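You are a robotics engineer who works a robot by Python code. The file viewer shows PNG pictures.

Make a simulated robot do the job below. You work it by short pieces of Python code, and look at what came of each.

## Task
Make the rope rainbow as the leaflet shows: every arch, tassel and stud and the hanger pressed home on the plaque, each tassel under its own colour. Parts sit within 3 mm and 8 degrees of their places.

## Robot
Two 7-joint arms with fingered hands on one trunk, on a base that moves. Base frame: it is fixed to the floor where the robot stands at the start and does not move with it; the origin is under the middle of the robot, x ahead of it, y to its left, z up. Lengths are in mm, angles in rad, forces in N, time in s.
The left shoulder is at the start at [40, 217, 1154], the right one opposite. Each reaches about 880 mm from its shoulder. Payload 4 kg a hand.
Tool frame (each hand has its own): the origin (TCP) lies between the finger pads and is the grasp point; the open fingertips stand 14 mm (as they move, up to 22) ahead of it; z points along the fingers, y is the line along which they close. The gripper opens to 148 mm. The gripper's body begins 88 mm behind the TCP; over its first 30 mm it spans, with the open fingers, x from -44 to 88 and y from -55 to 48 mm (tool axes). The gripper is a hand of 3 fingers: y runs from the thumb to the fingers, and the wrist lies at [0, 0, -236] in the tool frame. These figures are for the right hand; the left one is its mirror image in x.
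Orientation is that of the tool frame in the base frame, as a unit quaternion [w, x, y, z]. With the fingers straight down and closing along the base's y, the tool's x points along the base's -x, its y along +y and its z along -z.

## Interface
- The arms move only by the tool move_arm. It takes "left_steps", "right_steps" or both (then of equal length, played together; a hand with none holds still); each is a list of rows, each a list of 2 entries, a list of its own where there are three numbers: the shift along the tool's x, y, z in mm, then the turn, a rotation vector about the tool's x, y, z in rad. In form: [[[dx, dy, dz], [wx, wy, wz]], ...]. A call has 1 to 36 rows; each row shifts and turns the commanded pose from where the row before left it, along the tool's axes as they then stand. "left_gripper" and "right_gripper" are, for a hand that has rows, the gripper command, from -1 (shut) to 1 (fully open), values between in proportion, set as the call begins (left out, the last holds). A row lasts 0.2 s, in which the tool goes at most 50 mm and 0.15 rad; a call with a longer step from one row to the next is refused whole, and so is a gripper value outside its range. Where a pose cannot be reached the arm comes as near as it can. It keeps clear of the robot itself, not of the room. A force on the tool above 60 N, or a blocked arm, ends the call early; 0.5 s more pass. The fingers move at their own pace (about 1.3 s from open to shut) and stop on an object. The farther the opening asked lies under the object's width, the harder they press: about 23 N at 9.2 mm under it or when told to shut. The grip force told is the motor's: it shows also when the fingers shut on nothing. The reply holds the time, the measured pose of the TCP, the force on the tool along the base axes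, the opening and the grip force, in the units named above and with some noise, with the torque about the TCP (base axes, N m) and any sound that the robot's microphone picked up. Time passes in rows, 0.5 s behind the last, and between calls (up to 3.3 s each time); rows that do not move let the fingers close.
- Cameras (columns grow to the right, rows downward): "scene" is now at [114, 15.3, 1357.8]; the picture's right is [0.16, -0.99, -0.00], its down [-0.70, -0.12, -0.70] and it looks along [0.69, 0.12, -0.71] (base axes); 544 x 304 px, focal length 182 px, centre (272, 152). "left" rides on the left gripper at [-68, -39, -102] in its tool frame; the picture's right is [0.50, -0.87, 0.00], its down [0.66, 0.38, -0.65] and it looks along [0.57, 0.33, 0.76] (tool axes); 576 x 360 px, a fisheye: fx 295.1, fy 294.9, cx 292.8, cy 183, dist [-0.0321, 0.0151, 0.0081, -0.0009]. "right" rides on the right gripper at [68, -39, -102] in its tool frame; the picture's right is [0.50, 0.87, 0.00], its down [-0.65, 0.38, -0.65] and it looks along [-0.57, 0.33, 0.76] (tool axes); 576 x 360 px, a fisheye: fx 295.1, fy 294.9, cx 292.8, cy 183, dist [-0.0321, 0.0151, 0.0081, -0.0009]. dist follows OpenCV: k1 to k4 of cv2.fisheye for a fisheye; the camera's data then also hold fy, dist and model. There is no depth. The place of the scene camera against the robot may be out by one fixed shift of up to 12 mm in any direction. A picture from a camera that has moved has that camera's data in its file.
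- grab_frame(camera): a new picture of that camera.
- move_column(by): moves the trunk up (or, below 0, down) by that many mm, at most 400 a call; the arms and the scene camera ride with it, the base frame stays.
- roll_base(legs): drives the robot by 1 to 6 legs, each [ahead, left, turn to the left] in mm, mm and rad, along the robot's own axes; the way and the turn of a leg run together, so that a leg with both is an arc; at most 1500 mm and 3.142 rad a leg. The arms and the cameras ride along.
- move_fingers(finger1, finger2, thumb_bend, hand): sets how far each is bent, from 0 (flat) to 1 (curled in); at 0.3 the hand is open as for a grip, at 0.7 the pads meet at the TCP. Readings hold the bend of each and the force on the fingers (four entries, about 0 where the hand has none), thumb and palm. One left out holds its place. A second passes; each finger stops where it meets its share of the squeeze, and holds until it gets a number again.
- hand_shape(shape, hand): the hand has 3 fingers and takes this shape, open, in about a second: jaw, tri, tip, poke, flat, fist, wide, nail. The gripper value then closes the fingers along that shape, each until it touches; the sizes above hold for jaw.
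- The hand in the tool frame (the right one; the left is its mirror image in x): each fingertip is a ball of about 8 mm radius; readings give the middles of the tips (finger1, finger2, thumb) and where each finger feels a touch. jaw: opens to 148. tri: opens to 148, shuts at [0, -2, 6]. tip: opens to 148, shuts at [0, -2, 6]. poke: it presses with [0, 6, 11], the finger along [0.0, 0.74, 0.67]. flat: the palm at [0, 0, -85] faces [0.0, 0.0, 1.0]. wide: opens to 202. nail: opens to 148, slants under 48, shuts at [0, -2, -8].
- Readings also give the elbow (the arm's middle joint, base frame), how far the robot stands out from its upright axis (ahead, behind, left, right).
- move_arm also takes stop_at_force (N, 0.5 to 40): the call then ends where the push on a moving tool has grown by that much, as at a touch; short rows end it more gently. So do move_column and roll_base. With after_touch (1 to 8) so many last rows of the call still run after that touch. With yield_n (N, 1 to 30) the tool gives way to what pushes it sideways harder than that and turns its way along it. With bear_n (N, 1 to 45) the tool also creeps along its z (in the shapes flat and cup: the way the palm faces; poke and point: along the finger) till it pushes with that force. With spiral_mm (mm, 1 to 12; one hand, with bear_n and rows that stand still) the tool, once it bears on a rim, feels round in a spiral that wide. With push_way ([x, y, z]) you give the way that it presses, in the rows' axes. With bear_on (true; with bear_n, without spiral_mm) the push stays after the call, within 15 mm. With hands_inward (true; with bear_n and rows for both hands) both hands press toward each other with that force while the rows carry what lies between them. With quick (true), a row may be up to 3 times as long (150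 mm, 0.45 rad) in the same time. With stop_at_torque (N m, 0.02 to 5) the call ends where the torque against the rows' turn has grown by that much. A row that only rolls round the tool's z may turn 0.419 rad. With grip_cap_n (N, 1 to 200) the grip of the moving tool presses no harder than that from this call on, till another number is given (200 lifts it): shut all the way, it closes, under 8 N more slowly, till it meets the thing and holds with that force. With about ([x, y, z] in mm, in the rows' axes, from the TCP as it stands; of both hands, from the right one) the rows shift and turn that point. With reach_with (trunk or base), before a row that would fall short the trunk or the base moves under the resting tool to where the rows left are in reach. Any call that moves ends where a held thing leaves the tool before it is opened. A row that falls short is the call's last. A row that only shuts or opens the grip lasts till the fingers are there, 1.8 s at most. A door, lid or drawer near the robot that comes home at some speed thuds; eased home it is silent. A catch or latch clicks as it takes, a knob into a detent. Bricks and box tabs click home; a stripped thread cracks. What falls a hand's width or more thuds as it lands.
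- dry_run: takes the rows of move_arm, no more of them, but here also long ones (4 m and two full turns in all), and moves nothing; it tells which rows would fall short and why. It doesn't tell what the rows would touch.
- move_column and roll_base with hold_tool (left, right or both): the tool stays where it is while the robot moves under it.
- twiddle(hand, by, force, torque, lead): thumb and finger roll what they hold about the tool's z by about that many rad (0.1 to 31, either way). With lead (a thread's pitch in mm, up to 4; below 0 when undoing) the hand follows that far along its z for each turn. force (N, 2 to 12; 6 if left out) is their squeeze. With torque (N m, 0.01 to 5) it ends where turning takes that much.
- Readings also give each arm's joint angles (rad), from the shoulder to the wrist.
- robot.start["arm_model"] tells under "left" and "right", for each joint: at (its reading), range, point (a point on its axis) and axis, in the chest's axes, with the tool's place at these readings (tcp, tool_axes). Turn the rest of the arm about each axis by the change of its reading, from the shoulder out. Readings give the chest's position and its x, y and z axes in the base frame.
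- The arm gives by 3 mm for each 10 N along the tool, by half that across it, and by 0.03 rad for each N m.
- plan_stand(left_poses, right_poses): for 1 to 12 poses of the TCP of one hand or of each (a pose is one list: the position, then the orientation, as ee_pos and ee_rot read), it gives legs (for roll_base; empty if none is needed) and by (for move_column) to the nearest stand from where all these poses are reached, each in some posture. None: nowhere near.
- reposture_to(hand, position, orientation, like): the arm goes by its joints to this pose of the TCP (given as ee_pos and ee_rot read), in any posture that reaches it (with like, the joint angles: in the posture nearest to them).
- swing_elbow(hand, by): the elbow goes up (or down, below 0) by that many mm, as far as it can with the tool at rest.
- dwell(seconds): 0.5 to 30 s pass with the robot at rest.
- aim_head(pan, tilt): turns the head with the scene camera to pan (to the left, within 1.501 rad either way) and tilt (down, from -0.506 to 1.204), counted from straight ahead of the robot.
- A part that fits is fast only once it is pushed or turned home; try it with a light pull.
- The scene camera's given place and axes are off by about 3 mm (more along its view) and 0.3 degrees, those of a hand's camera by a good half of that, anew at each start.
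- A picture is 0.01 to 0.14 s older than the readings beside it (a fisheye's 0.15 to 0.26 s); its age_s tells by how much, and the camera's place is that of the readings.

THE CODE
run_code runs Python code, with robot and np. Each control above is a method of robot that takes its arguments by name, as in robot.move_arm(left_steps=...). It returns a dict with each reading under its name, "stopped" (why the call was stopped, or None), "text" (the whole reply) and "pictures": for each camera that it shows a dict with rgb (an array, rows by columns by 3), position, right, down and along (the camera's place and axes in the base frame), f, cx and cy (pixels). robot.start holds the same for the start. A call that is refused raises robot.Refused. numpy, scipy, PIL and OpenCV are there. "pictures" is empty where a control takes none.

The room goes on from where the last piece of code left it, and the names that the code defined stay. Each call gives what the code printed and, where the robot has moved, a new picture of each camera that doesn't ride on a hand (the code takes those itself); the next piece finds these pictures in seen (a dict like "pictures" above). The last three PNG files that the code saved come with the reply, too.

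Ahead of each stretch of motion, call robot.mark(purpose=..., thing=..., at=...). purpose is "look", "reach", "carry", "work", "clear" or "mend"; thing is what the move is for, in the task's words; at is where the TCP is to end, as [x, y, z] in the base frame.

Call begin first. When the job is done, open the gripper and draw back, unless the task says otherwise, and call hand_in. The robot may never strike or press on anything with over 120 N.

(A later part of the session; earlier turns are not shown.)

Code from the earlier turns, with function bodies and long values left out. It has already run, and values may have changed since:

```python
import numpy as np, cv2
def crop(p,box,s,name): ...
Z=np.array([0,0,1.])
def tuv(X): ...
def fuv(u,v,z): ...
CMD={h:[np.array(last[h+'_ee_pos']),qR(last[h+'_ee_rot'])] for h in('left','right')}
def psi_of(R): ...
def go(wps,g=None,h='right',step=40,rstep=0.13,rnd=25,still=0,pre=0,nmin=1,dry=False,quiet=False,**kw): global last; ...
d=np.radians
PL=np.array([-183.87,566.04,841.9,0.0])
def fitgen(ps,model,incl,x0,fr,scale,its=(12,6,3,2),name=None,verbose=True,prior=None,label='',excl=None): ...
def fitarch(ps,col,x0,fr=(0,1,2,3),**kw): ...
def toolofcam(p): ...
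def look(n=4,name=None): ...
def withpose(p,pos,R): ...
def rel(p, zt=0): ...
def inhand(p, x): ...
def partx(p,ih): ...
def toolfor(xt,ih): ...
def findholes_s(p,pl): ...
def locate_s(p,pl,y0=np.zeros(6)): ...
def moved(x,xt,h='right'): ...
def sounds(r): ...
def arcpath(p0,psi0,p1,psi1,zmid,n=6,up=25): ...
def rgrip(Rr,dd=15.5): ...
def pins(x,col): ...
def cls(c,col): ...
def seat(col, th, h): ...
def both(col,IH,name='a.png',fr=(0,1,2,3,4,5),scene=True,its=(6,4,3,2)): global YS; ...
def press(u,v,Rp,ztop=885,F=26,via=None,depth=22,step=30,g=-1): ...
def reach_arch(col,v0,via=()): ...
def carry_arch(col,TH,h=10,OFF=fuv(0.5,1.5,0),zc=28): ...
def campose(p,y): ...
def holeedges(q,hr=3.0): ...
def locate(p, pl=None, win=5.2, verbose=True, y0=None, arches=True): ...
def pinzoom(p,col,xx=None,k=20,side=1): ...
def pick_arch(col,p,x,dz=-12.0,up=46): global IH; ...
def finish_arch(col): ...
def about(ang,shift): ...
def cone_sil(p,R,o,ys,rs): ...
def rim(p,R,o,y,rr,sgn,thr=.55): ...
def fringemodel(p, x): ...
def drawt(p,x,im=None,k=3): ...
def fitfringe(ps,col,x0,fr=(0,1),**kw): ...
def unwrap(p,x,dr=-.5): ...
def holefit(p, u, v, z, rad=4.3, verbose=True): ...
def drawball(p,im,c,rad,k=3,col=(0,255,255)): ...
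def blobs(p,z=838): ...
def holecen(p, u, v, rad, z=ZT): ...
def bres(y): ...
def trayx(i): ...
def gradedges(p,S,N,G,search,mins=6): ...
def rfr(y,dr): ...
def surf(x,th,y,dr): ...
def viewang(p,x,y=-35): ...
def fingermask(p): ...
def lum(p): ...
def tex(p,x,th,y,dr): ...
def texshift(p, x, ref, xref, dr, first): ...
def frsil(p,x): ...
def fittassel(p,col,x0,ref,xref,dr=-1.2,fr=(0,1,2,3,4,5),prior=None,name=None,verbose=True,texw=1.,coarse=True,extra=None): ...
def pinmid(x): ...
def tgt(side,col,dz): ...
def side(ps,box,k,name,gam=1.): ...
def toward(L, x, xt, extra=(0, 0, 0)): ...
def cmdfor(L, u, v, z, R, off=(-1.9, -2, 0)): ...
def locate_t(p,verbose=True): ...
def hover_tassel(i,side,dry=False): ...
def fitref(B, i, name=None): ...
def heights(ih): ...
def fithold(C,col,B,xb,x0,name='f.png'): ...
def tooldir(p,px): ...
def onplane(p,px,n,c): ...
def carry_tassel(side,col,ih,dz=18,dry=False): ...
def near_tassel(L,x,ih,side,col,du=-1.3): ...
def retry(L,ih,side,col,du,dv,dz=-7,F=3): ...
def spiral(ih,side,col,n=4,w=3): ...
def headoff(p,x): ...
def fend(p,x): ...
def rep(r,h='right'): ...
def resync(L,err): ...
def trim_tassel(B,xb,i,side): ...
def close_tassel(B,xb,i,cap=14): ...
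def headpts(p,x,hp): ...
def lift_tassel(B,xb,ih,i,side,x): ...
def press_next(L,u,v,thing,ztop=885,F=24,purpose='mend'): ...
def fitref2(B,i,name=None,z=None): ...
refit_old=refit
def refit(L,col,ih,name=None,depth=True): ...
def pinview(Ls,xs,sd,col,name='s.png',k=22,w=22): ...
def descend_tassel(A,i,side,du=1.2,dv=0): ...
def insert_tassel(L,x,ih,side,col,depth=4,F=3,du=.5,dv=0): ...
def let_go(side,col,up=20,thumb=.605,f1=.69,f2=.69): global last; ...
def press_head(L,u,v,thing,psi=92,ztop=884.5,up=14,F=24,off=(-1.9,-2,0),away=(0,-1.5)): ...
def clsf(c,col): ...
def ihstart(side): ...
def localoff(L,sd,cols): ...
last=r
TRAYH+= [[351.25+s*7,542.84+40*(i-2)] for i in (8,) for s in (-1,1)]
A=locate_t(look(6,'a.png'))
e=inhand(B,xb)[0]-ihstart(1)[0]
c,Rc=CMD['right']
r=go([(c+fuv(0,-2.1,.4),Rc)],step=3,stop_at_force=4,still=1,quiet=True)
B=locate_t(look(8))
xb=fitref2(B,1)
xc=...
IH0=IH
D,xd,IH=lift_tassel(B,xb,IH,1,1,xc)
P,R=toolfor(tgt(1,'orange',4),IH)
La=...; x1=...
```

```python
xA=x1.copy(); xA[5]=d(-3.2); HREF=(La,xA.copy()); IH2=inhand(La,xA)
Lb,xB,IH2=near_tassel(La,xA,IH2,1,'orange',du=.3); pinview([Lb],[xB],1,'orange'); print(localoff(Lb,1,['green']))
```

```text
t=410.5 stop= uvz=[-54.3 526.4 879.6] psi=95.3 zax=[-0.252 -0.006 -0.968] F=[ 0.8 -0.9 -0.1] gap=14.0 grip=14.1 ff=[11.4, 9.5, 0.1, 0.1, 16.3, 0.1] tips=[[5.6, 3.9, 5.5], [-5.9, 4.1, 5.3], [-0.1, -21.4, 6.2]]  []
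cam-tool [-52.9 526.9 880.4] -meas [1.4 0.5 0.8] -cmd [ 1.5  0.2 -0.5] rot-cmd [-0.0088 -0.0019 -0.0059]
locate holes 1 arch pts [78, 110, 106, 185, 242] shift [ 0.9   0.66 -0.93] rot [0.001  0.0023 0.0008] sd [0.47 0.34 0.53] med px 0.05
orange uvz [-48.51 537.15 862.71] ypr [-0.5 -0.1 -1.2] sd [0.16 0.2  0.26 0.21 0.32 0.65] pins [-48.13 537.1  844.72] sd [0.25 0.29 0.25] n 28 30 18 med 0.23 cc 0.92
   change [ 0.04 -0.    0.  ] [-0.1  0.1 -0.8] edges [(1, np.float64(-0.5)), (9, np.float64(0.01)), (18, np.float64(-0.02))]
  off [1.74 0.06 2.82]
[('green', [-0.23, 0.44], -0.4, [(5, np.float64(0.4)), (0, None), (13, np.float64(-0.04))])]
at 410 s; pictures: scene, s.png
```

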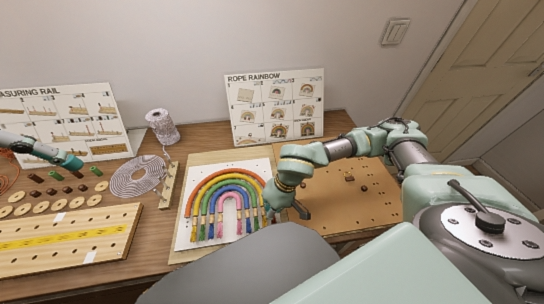

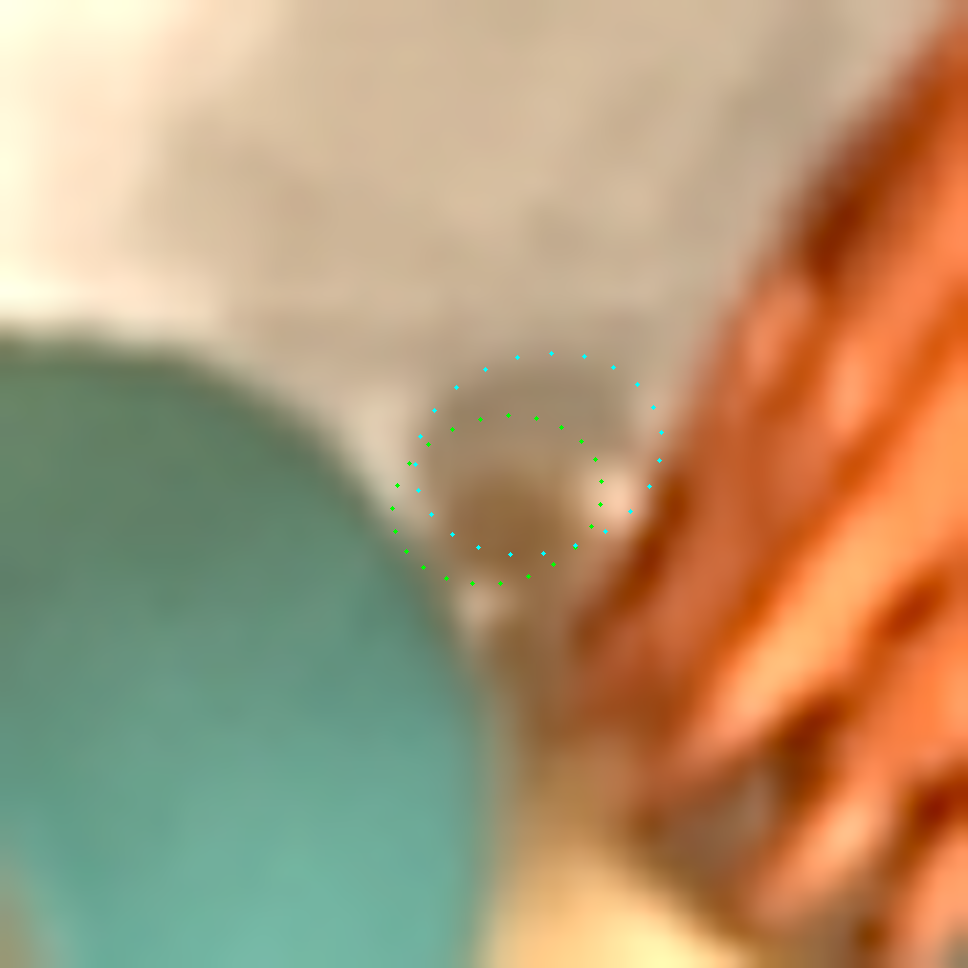

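```python
Lc,xC,IH2=insert_tassel(Lb,xB,IH2,1,'orange',depth=4.0,du=1.1,dv=-.4); pinview([Lc],[xC],1,'orange'); print(heights(IH2))
```

```text
t=412.2 stop= uvz=[-56.  525.4 872.4] psi=96.2 zax=[-0.277 -0.007 -0.961] F=[-0.9  0.2  0.2] gap=14.0 grip=14.2 ff=[12.0, 10.3, 0.0, 0.1, 16.1, 0.0] tips=[[5.6, 3.9, 5.5], [-5.9, 4.1, 5.3], [-0.1, -21.4, 6.2]]  []
cam-tool [-53.9 525.7 872.4] -meas [2.  0.3 0. ] -cmd [ 0.3 -0.4 -1.8] rot-cmd [-0.008   0.0025  0.0032]
locate holes 0 arch pts [75, 99, 80, 174, 249] shift [1.34 1.69 0.46] rot [0.0011 0.0017 0.0002] sd [0.43 0.36 0.52] med px None
orange uvz [-49.57 537.16 856.26] ypr [ 0.2  0.6 -0.2] sd [0.18 0.21 0.27 0.23 0.32 0.65] pins [-49.49 537.36 838.27] sd [0.26 0.3  0.26] n 29 31 18 med 0.34 cc 0.86
   change [ 0.08 -0.02  0.22] [-0.3  0.6 -0.5] edges [(1, np.float64(-0.55)), (10, np.float64(-0.14)), (18, np.float64(-0.02))]
  off [ 0.38  0.32 -3.63]
[[-10.9, -13.8, 7.3], [-12.2, -2.4, 7.7], [12.5, -5.7, -0.4]]
at 412 s; pictures: scene, f.png, s.png
```

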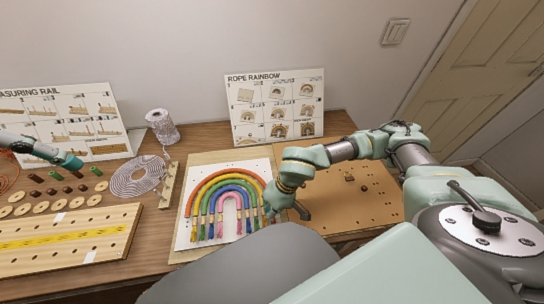

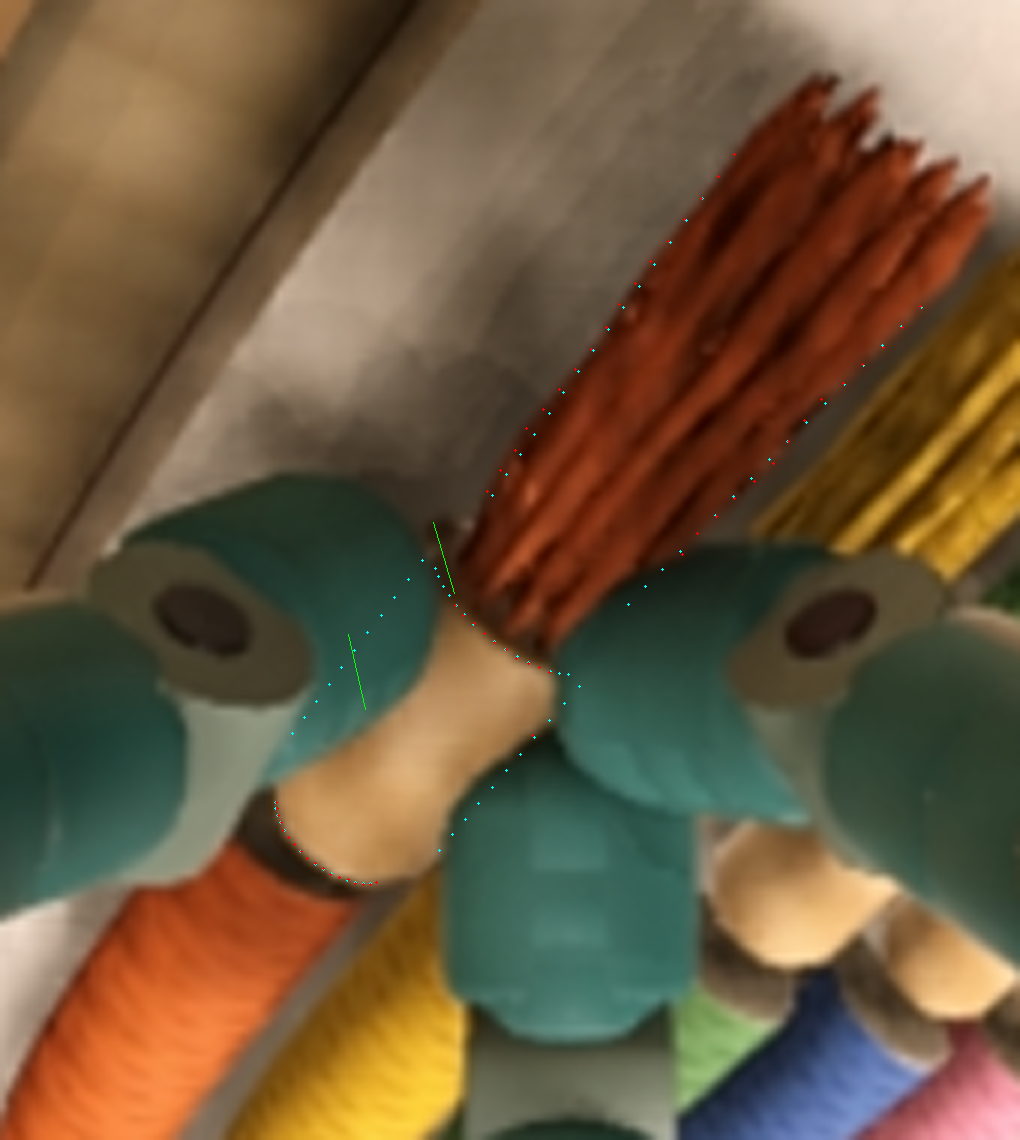

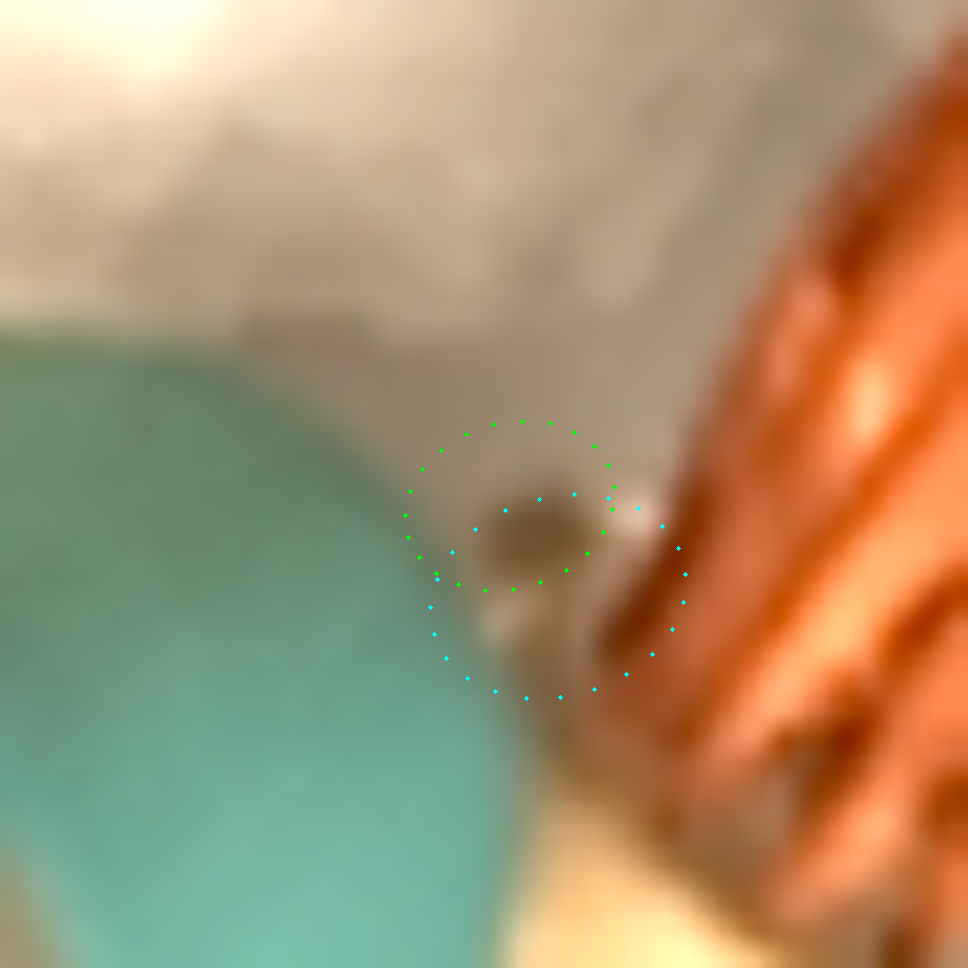

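```python
c,R=CMD['right']; r=go([(c-Z*1.2,R)],step=1.5,stop_at_force=3,still=0,quiet=True)
if r['stopped']: CMD['right'][1]=R; rep(r)
let_go(1,'orange',thumb=.60,f1=.70,f2=.703)
Le=locate(look(6)); x=refit_old(Le,'orange',inhand(Le,tgt(1,'orange',1.0)),'f.png',depth=False)
ok=abs(x[1]-537)<1.6 and abs(x[0]-tgt(1,'orange',0)[0])<2.2 and not sounds(last) and max(last['right_finger forces'])<.4
if ok: r=press_head(Le,PL[0]+134+.3,PL[1]-29,'orange tassel',psi=94,away=(.5,0))
```

```text
t=413.9 stop= uvz=[-54.3 524.9 870.8] psi=96.2 zax=[-0.276 -0.007 -0.961] F=[-0.1  0.6 -1. ] gap=17.2 grip=0.1 ff=[0.0, 0.0, 0.0, 0.0, 0.0, 0.0] tips=[[7.7, 4.9, 6.4], [-7.3, 3.4, 6.0], [-0.5, -27.5, 5.5]]  []
cam-tool [-53.3 526.2 871.3] -meas [0.9 1.3 0.5] -cmd [ 0.9  0.1 -1.7] rot-cmd [-0.009   0.0031  0.0019]
locate holes 0 arch pts [69, 97, 77, 168, 256] shift [ 1.51  0.8  -0.1 ] rot [0.0007 0.0008 0.0008] sd [0.44 0.37 0.48] med px None
orange uvz [-49.06 536.67 850.9 ] ypr [2. 0. 0.] change [ 0.81 -0.37  0.  ] 2.02 edges [(4, np.float64(-1.09)), (16, np.float64(-0.18)), (19, np.float64(-0.25))]
pressed at [-54.9 534.2 877.9] F [-1.4 -1.3  1.9] True [] ['heard: snap'] t 417.8
at 418 s; pictures: scene, f.png
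```

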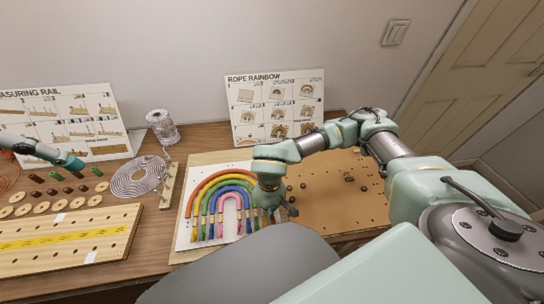

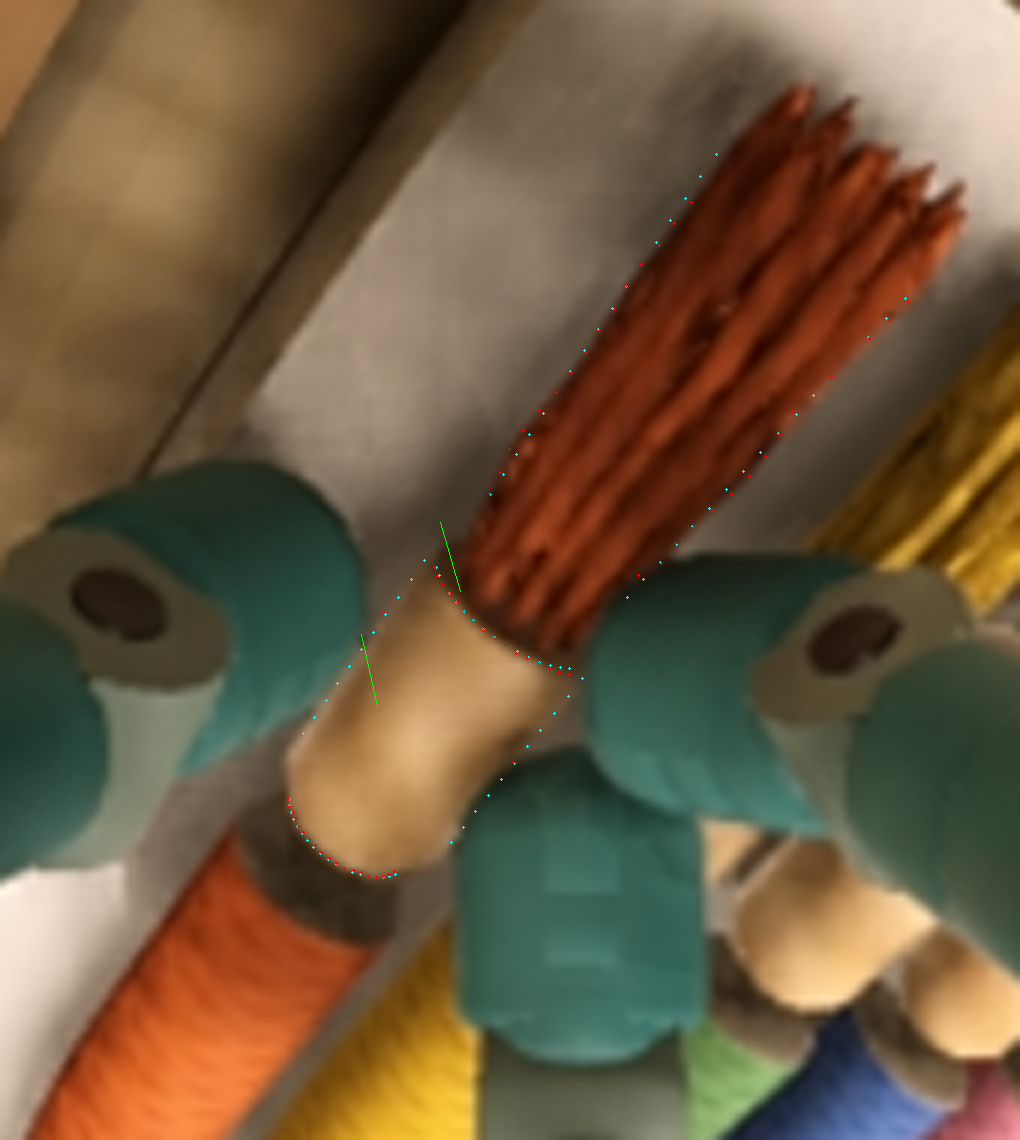

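```python
def ihstart(side):
    rho,za=(d(8),15.5) if side<0 else (d(-9),14.8)
    by=np.array([-1.,0,0]); bz=np.array([0,-np.sin(rho),-np.cos(rho)]); return np.array([-6.6,-7.0 if side<0 else -6.8,za]),np.c_[np.cross(by,bz),by,bz]
TRAYH+= [[351.25+s*7,542.84+40*(i-2)] for i in (1,) for s in (-1,1)]
r=hover_tassel(7,-1)
A=locate_t(look(6,'a.png'))
x=fitref(A,7); print((x-trayx(7))[:3].round(2))
if np.abs((x-trayx(7))[:3]).max()<1 and not last['stopped']:
    B,xb=descend_tassel(A,7,-1,du=1.0,dv=.4)
    e=inhand(B,xb)[0]-ihstart(-1)[0]
    if abs(e[0])<1.3 and abs(e[1])<1.1 and e[2]<1.0 and not last['stopped']: C,xc,IH=close_tassel(B,xb,7)
```

```text
t=421.9 stop= uvz=[360.1 733.7 879.7] psi=179.6 zax=[-0.003  0.131 -0.991] F=[-0.  -0.1 -0.1] gap=35.3 grip=0.1 ff=[0.1, 0.0, 0.0, 0.1, 0.0, 0.0] tips=[[22.1, 11.2, 6.5], [-21.3, 12.6, 6.8], [0.1, -25.5, 5.7]]  []
cam-tool [359.4 734.2 879.4] -meas [-0.6  0.5 -0.3] -cmd [ 0.6  0.  -5.7] rot-cmd [-0.0091  0.0039 -0.0044]
tray holes 14 shift [ 2.21 -0.26  0.76] sd [0.12 0.14 0.13] rms px 0.07
orange uvz [351.43 742.98 846.77] ypr [90.1  0.   0. ] sd [0.21 0.08 0.34 0.17 0.   0.  ] pins [351.43 742.98 828.77] sd [0.21 0.08 0.34] n 49 34 0 med 0.54 cc None
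[0.18 0.14 0.14]
t=423.5 stop= uvz=[358.  732.  862.1] psi=180.2 zax=[-0.003  0.139 -0.99 ] F=[-0.6 -0.4  0.4] gap=35.3 grip=0.1 ff=[0.0, 0.0, 0.1, 0.0, 0.1, 0.1] tips=[[22.1, 11.2, 6.5], [-21.3, 12.6, 6.8], [0.1, -25.5, 5.7]]  []
cam-tool [358.3 733.3 861.9] -meas [ 0.4  1.3 -0.2] -cmd [ 2.2 -1.2 -3.9] rot-cmd [-0.0112  0.0077  0.0005]
tray holes 15 shift [ 0.53 -0.11  0.87] sd [0.11 0.2  0.15] rms px 0.13
orange uvz [351.31 742.99 846.63] ypr [90.  0.  0.] sd [0.06 0.07 0.   0.14 0.   0.  ] pins [351.31 742.99 828.63] sd [0.06 0.07 0.  ] n 45 34 0 med 0.51 cc None
in hand [-7.38 -7.72 17.47] want [-6.6 -7.  15.5]
at 424 s; pictures: scene, a.png, f.png
```

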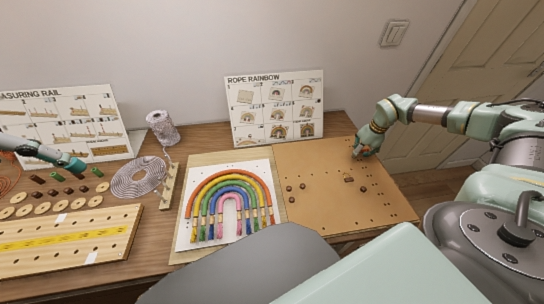

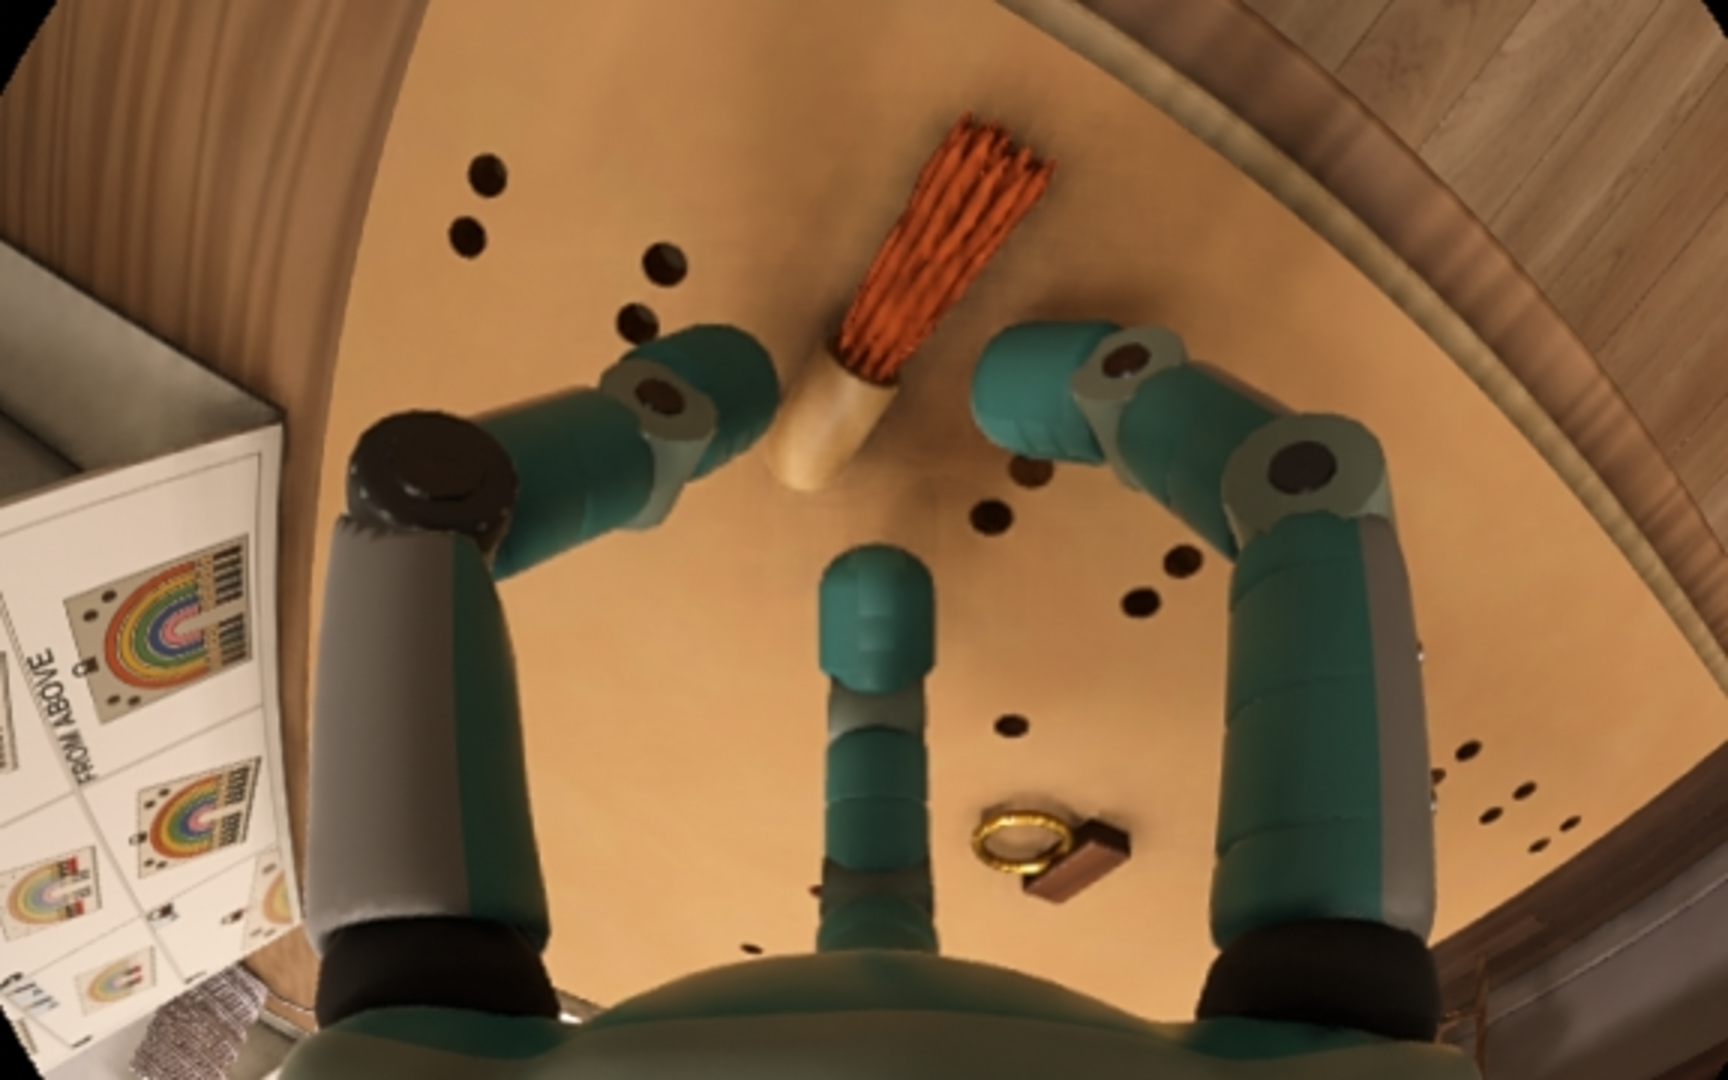

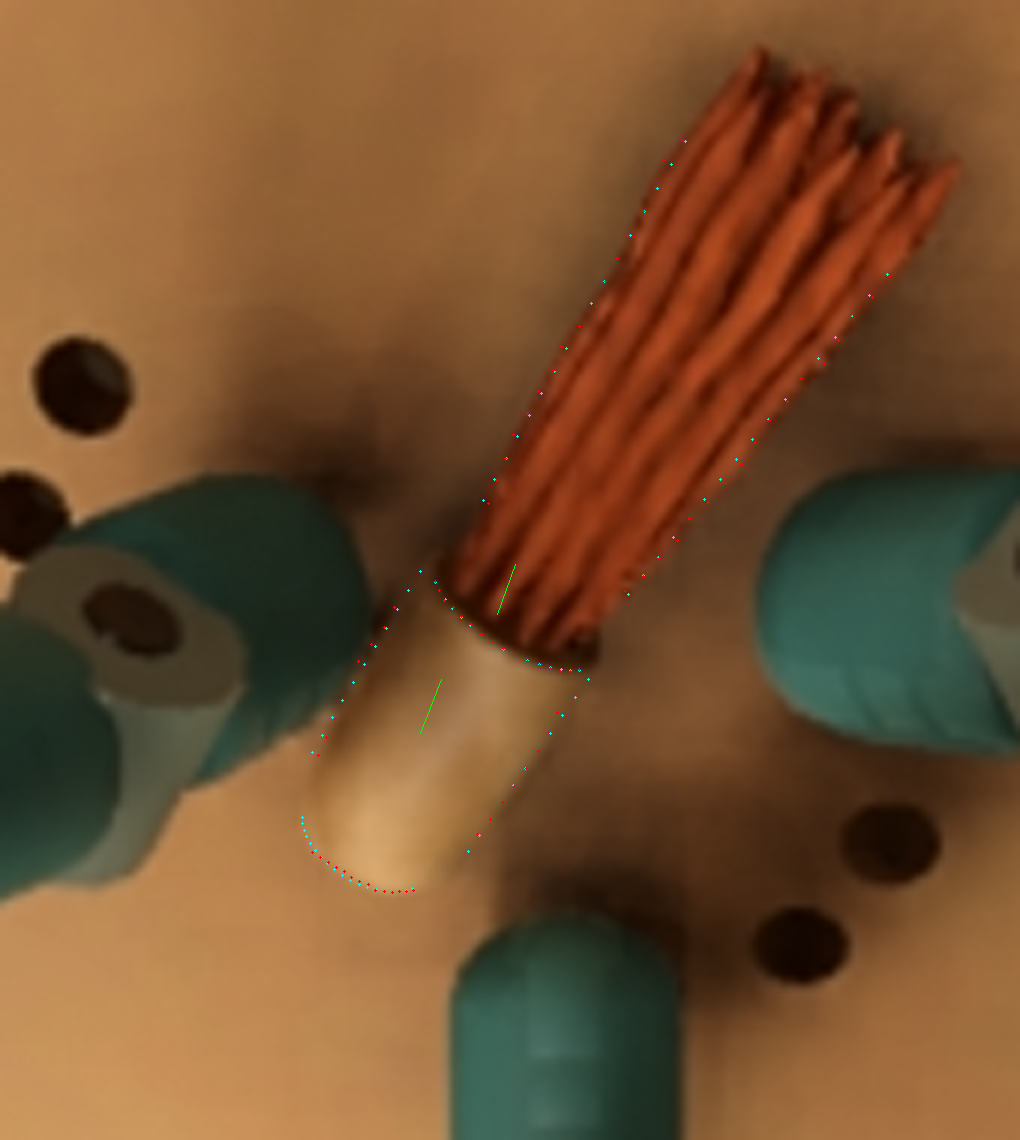

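```python
c,Rc=CMD['right']
r=go([(c+fuv(-.8,1.0,-1.9),Rc)],step=3,stop_at_force=4,still=1,quiet=True)
if r['stopped']: CMD['right'][1]=Rc; rep(r)
B=locate_t(look(8)); xb=fitref2(B,7); print('in hand',inhand(B,xb)[0].round(2))
if abs(inhand(B,xb)[0][1]+6.8)<1.2 and inhand(B,xb)[0][2]<16.5: C,xc,IH=close_tassel(B,xb,7)
```

```text
cam-tool [357.5 734.4 860.3] -meas [ 0.2  0.5 -0.3] -cmd [ 2.2 -1.1 -3.7] rot-cmd [-0.012   0.0097  0.0016]
tray holes 15 shift [ 0.32 -0.97  1.08] sd [0.11 0.19 0.15] rms px 0.15
orange uvz [351.32 742.91 846.63] ypr [90.  0.  0.] sd [0.05 0.06 0.   0.13 0.   0.  ] pins [351.32 742.91 828.63] sd [0.05 0.06 0.  ] n 48 34 0 med 0.51 cc None
in hand [-6.42 -7.32 15.88]
t=426.2 stop= uvz=[357.7 734.3 860.6] psi=180.2 zax=[-0.003  0.139 -0.99 ] F=[1.1 1.1 0. ] gap=15.3 grip=9.8 ff=[8.2, 5.8, 0.0, 0.0, 10.0, 0.1] tips=[[6.8, 5.7, 4.4], [-5.7, 4.7, 4.1], [0.5, -20.2, 5.9]]  []
[[5.1, 0.9, 6.5], [-3.9, 1.0, 6.2], [-0.4, -15.8, 9.0]] [0.7, 0.71, 0.64]
cam-tool [357.9 734.6 860.3] -meas [ 0.1  0.3 -0.3] -cmd [ 2.6 -0.9 -3.6] rot-cmd [-0.0107  0.0093  0.0016]
tray holes 13 shift [ 0.28 -0.4   0.01] sd [0.14 0.2  0.18] rms px 0.05
coarse roll [0.9 4.5]
orange uvz [349.99 743.38 846.97] ypr [83.7 -0.7  4.5] sd [0.22 0.09 0.29 0.16 0.4  0.76] pins [350.06 741.95 829.03] sd [0.33 0.27 0.29] n 31 25 17 med 0.4 cc 0.88
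in hand [-8.06 -7.34 14.54] tips [[-13.3, -14.5, 0.9], [-13.7, -2.0, 1.5], [11.5, -5.4, 5.0]]
at 426 s; pictures: scene, f.png
```

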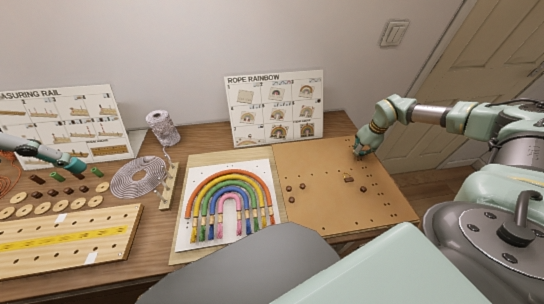

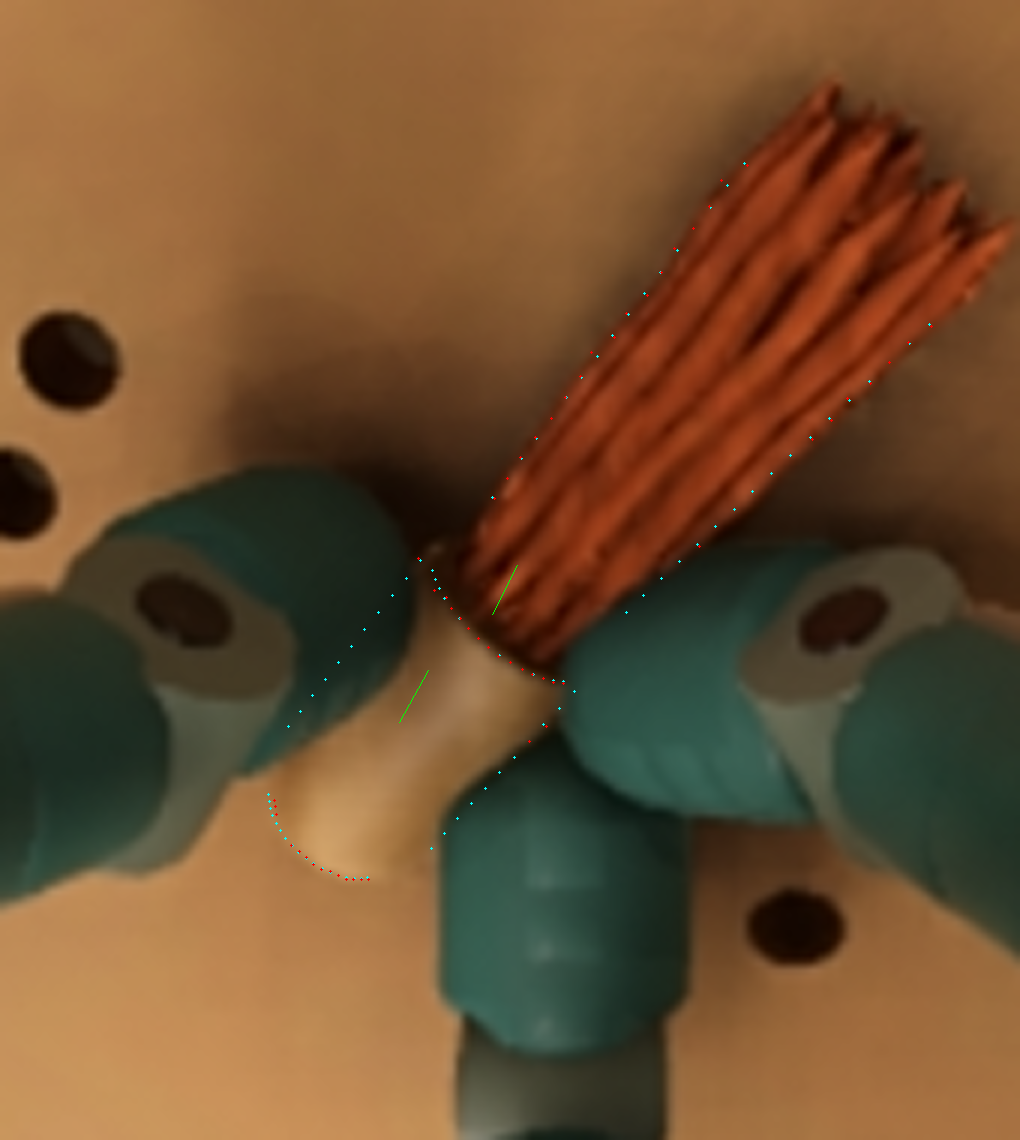

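```python
IH0=IH
D,xd,IH=lift_tassel(B,xb,IH,7,-1,xc)
P,R=toolfor(tgt(-1,'orange',4),IH); print(tuv(P),tuv(R[:,2]).round(3),np.degrees(psi_of(R)))
carry_tassel(-1,'orange',IH,dry=True)
```

```text
t=427.7 stop= uvz=[357.7 736.  874.7] psi=180.2 zax=[-0.002  0.137 -0.991] F=[0.4 0.1 1.1] gap=15.0 grip=10.1 ff=[9.3, 6.1, 0.0, 0.0, 10.6, 0.0] tips=[[7.9, 4.9, 5.2], [-7.5, 3.6, 3.8], [-0.3, -21.0, 6.7]]  []
[[6.1, -0.7, 6.4], [-6.2, 0.2, 8.7], [-0.3, -15.9, 9.4]]
cam-tool [356.4 735.9 875.1] -meas [-1.3 -0.   0.4] -cmd [ 0.3 -0.1 -3.9] rot-cmd [-0.0113  0.0087  0.0008]
tray holes 12 shift [ 1.17 -0.94 -0.91] sd [0.19 0.23 0.22] rms px 0.05
coarse roll [0.87 4.5 ]
orange uvz [349.93 744.85 861.53] ypr [83.9 -1.8  8.7] sd [0.28 0.08 0.38 0.16 0.43 0.79] pins [350.18 742.07 843.75] sd [0.41 0.28 0.39] n 30 24 18 med 0.48 cc 0.86
in hand [-7.47 -8.22 13.97] tips [[-12.9, -15.0, -1.7], [-13.8, 0.4, 0.3], [11.3, -4.1, 4.5]]
[-328.81633141  528.0766147   864.78897334] [ 0.283  0.049 -0.958] 96.20487845834913
20 every row is in reach
right fingertips at the last pose, as now bent (base frame): [[394.0, 472.0, 872.0], [407.0, 477.0, 873.0], [411.0, 452.0, 878.0]]
at 428 s; pictures: scene, f.png
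```

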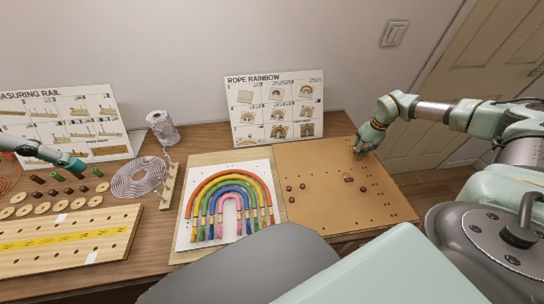

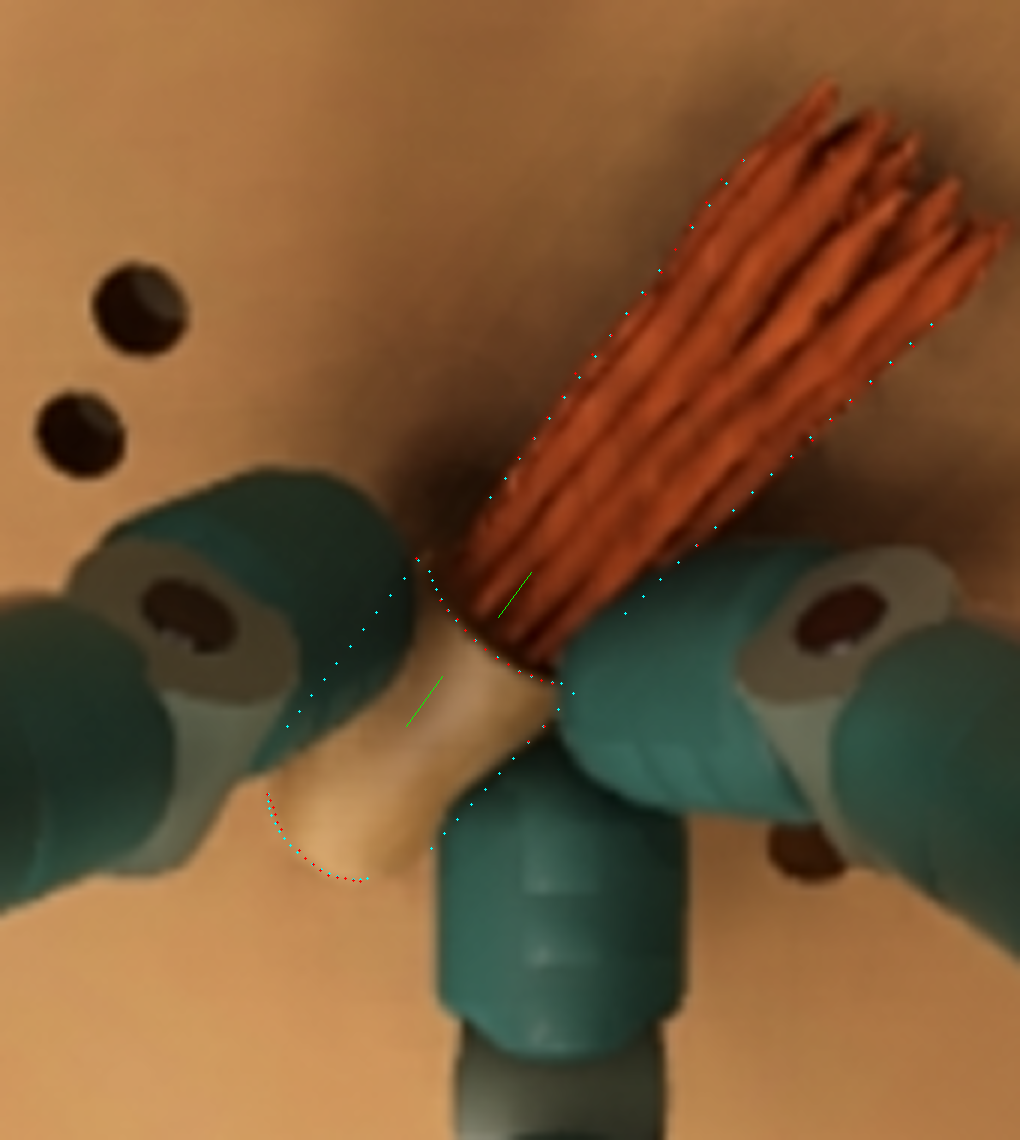

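```python
HREF=(B,xb.copy())
La,xA,IH2=carry_tassel(-1,'orange',IH)
print(IH2[0].round(2),IH[0].round(2),heights(IH2)); x1=fittassel(La,'orange',xA,D,xd,coarse=True,refcol='orange'); print(tgt(-1,'orange',10))
for o in localoff(La,-1,['yellow','green','blue']): print(o)
crop(La,(0,0,576,360),3,'a.png')
```

```text
t=433.3 stop= uvz=[-325.9  526.8  875.7] psi=96.6 zax=[ 0.28   0.04  -0.959] F=[ 0.2  0.  -0.2] gap=14.6 grip=14.0 ff=[12.0, 10.4, 0.0, 0.0, 15.8, 0.0] tips=[[5.7, 4.2, 5.9], [-7.0, 3.0, 4.0], [-0.3, -21.0, 6.7]]  []
cam-tool [-327.3  527.8  876.7] -meas [-1.4  1.   1. ] -cmd [ 1.   1.3 -3.1] rot-cmd [-0.0091  0.0018  0.0053]
locate holes 1 arch pts [152, 179, 155, 112, 185] shift [-1.57  0.66  0.27] rot [-0.0001  0.001  -0.0002] sd [0.29 0.31 0.34] med px 0.12
orange uvz [-317.13  539.06  865.24] ypr [-1.7  2.1  3.8] sd [0.08 0.34 0.46 0.14 0.5  0.85] pins [-318.32  539.74  847.29] sd [0.29 0.47 0.46] n 31 29 17 med 0.6 cc 0.78
   change [ 0.94  1.65 -0.76] [-2.   2.6  3.7] edges [(3, np.float64(-0.25)), (11, np.float64(0.19)), (18, np.float64(0.02))]
[-8.99 -9.08 15.04] [-7.47 -8.22 13.97] [[-12.7, -14.8, -1.5], [-14.0, -2.1, 0.2], [10.1, -5.2, 6.1]]
orange uvz [-317.18  538.87  865.5 ] ypr [-1.6  1.6  4. ] sd [0.07 0.32 0.44 0.13 0.47 0.73] pins [-318.41  539.41  847.55] sd [0.25 0.44 0.44] n 31 29 16 med 0.51 cc 0.79
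[-317.87  537.04  859.9     0.      0.      0.  ]
('yellow', [-0.06, -0.2], 0.6, [(16, np.float64(0.09)), (11, np.float64(-0.11)), (5, np.float64(-0.99))])
('green', [-0.19, -0.26], 0.1, [(22, np.float64(0.58)), (13, np.float64(0.2)), (18, np.float64(0.11))])
('blue', [-0.18, -0.17], 0.8, [(22, np.float64(0.41)), (16, np.float64(-0.02)), (19, np.float64(-0.0))])
at 433 s; pictures: scene, f.png, a.png
```

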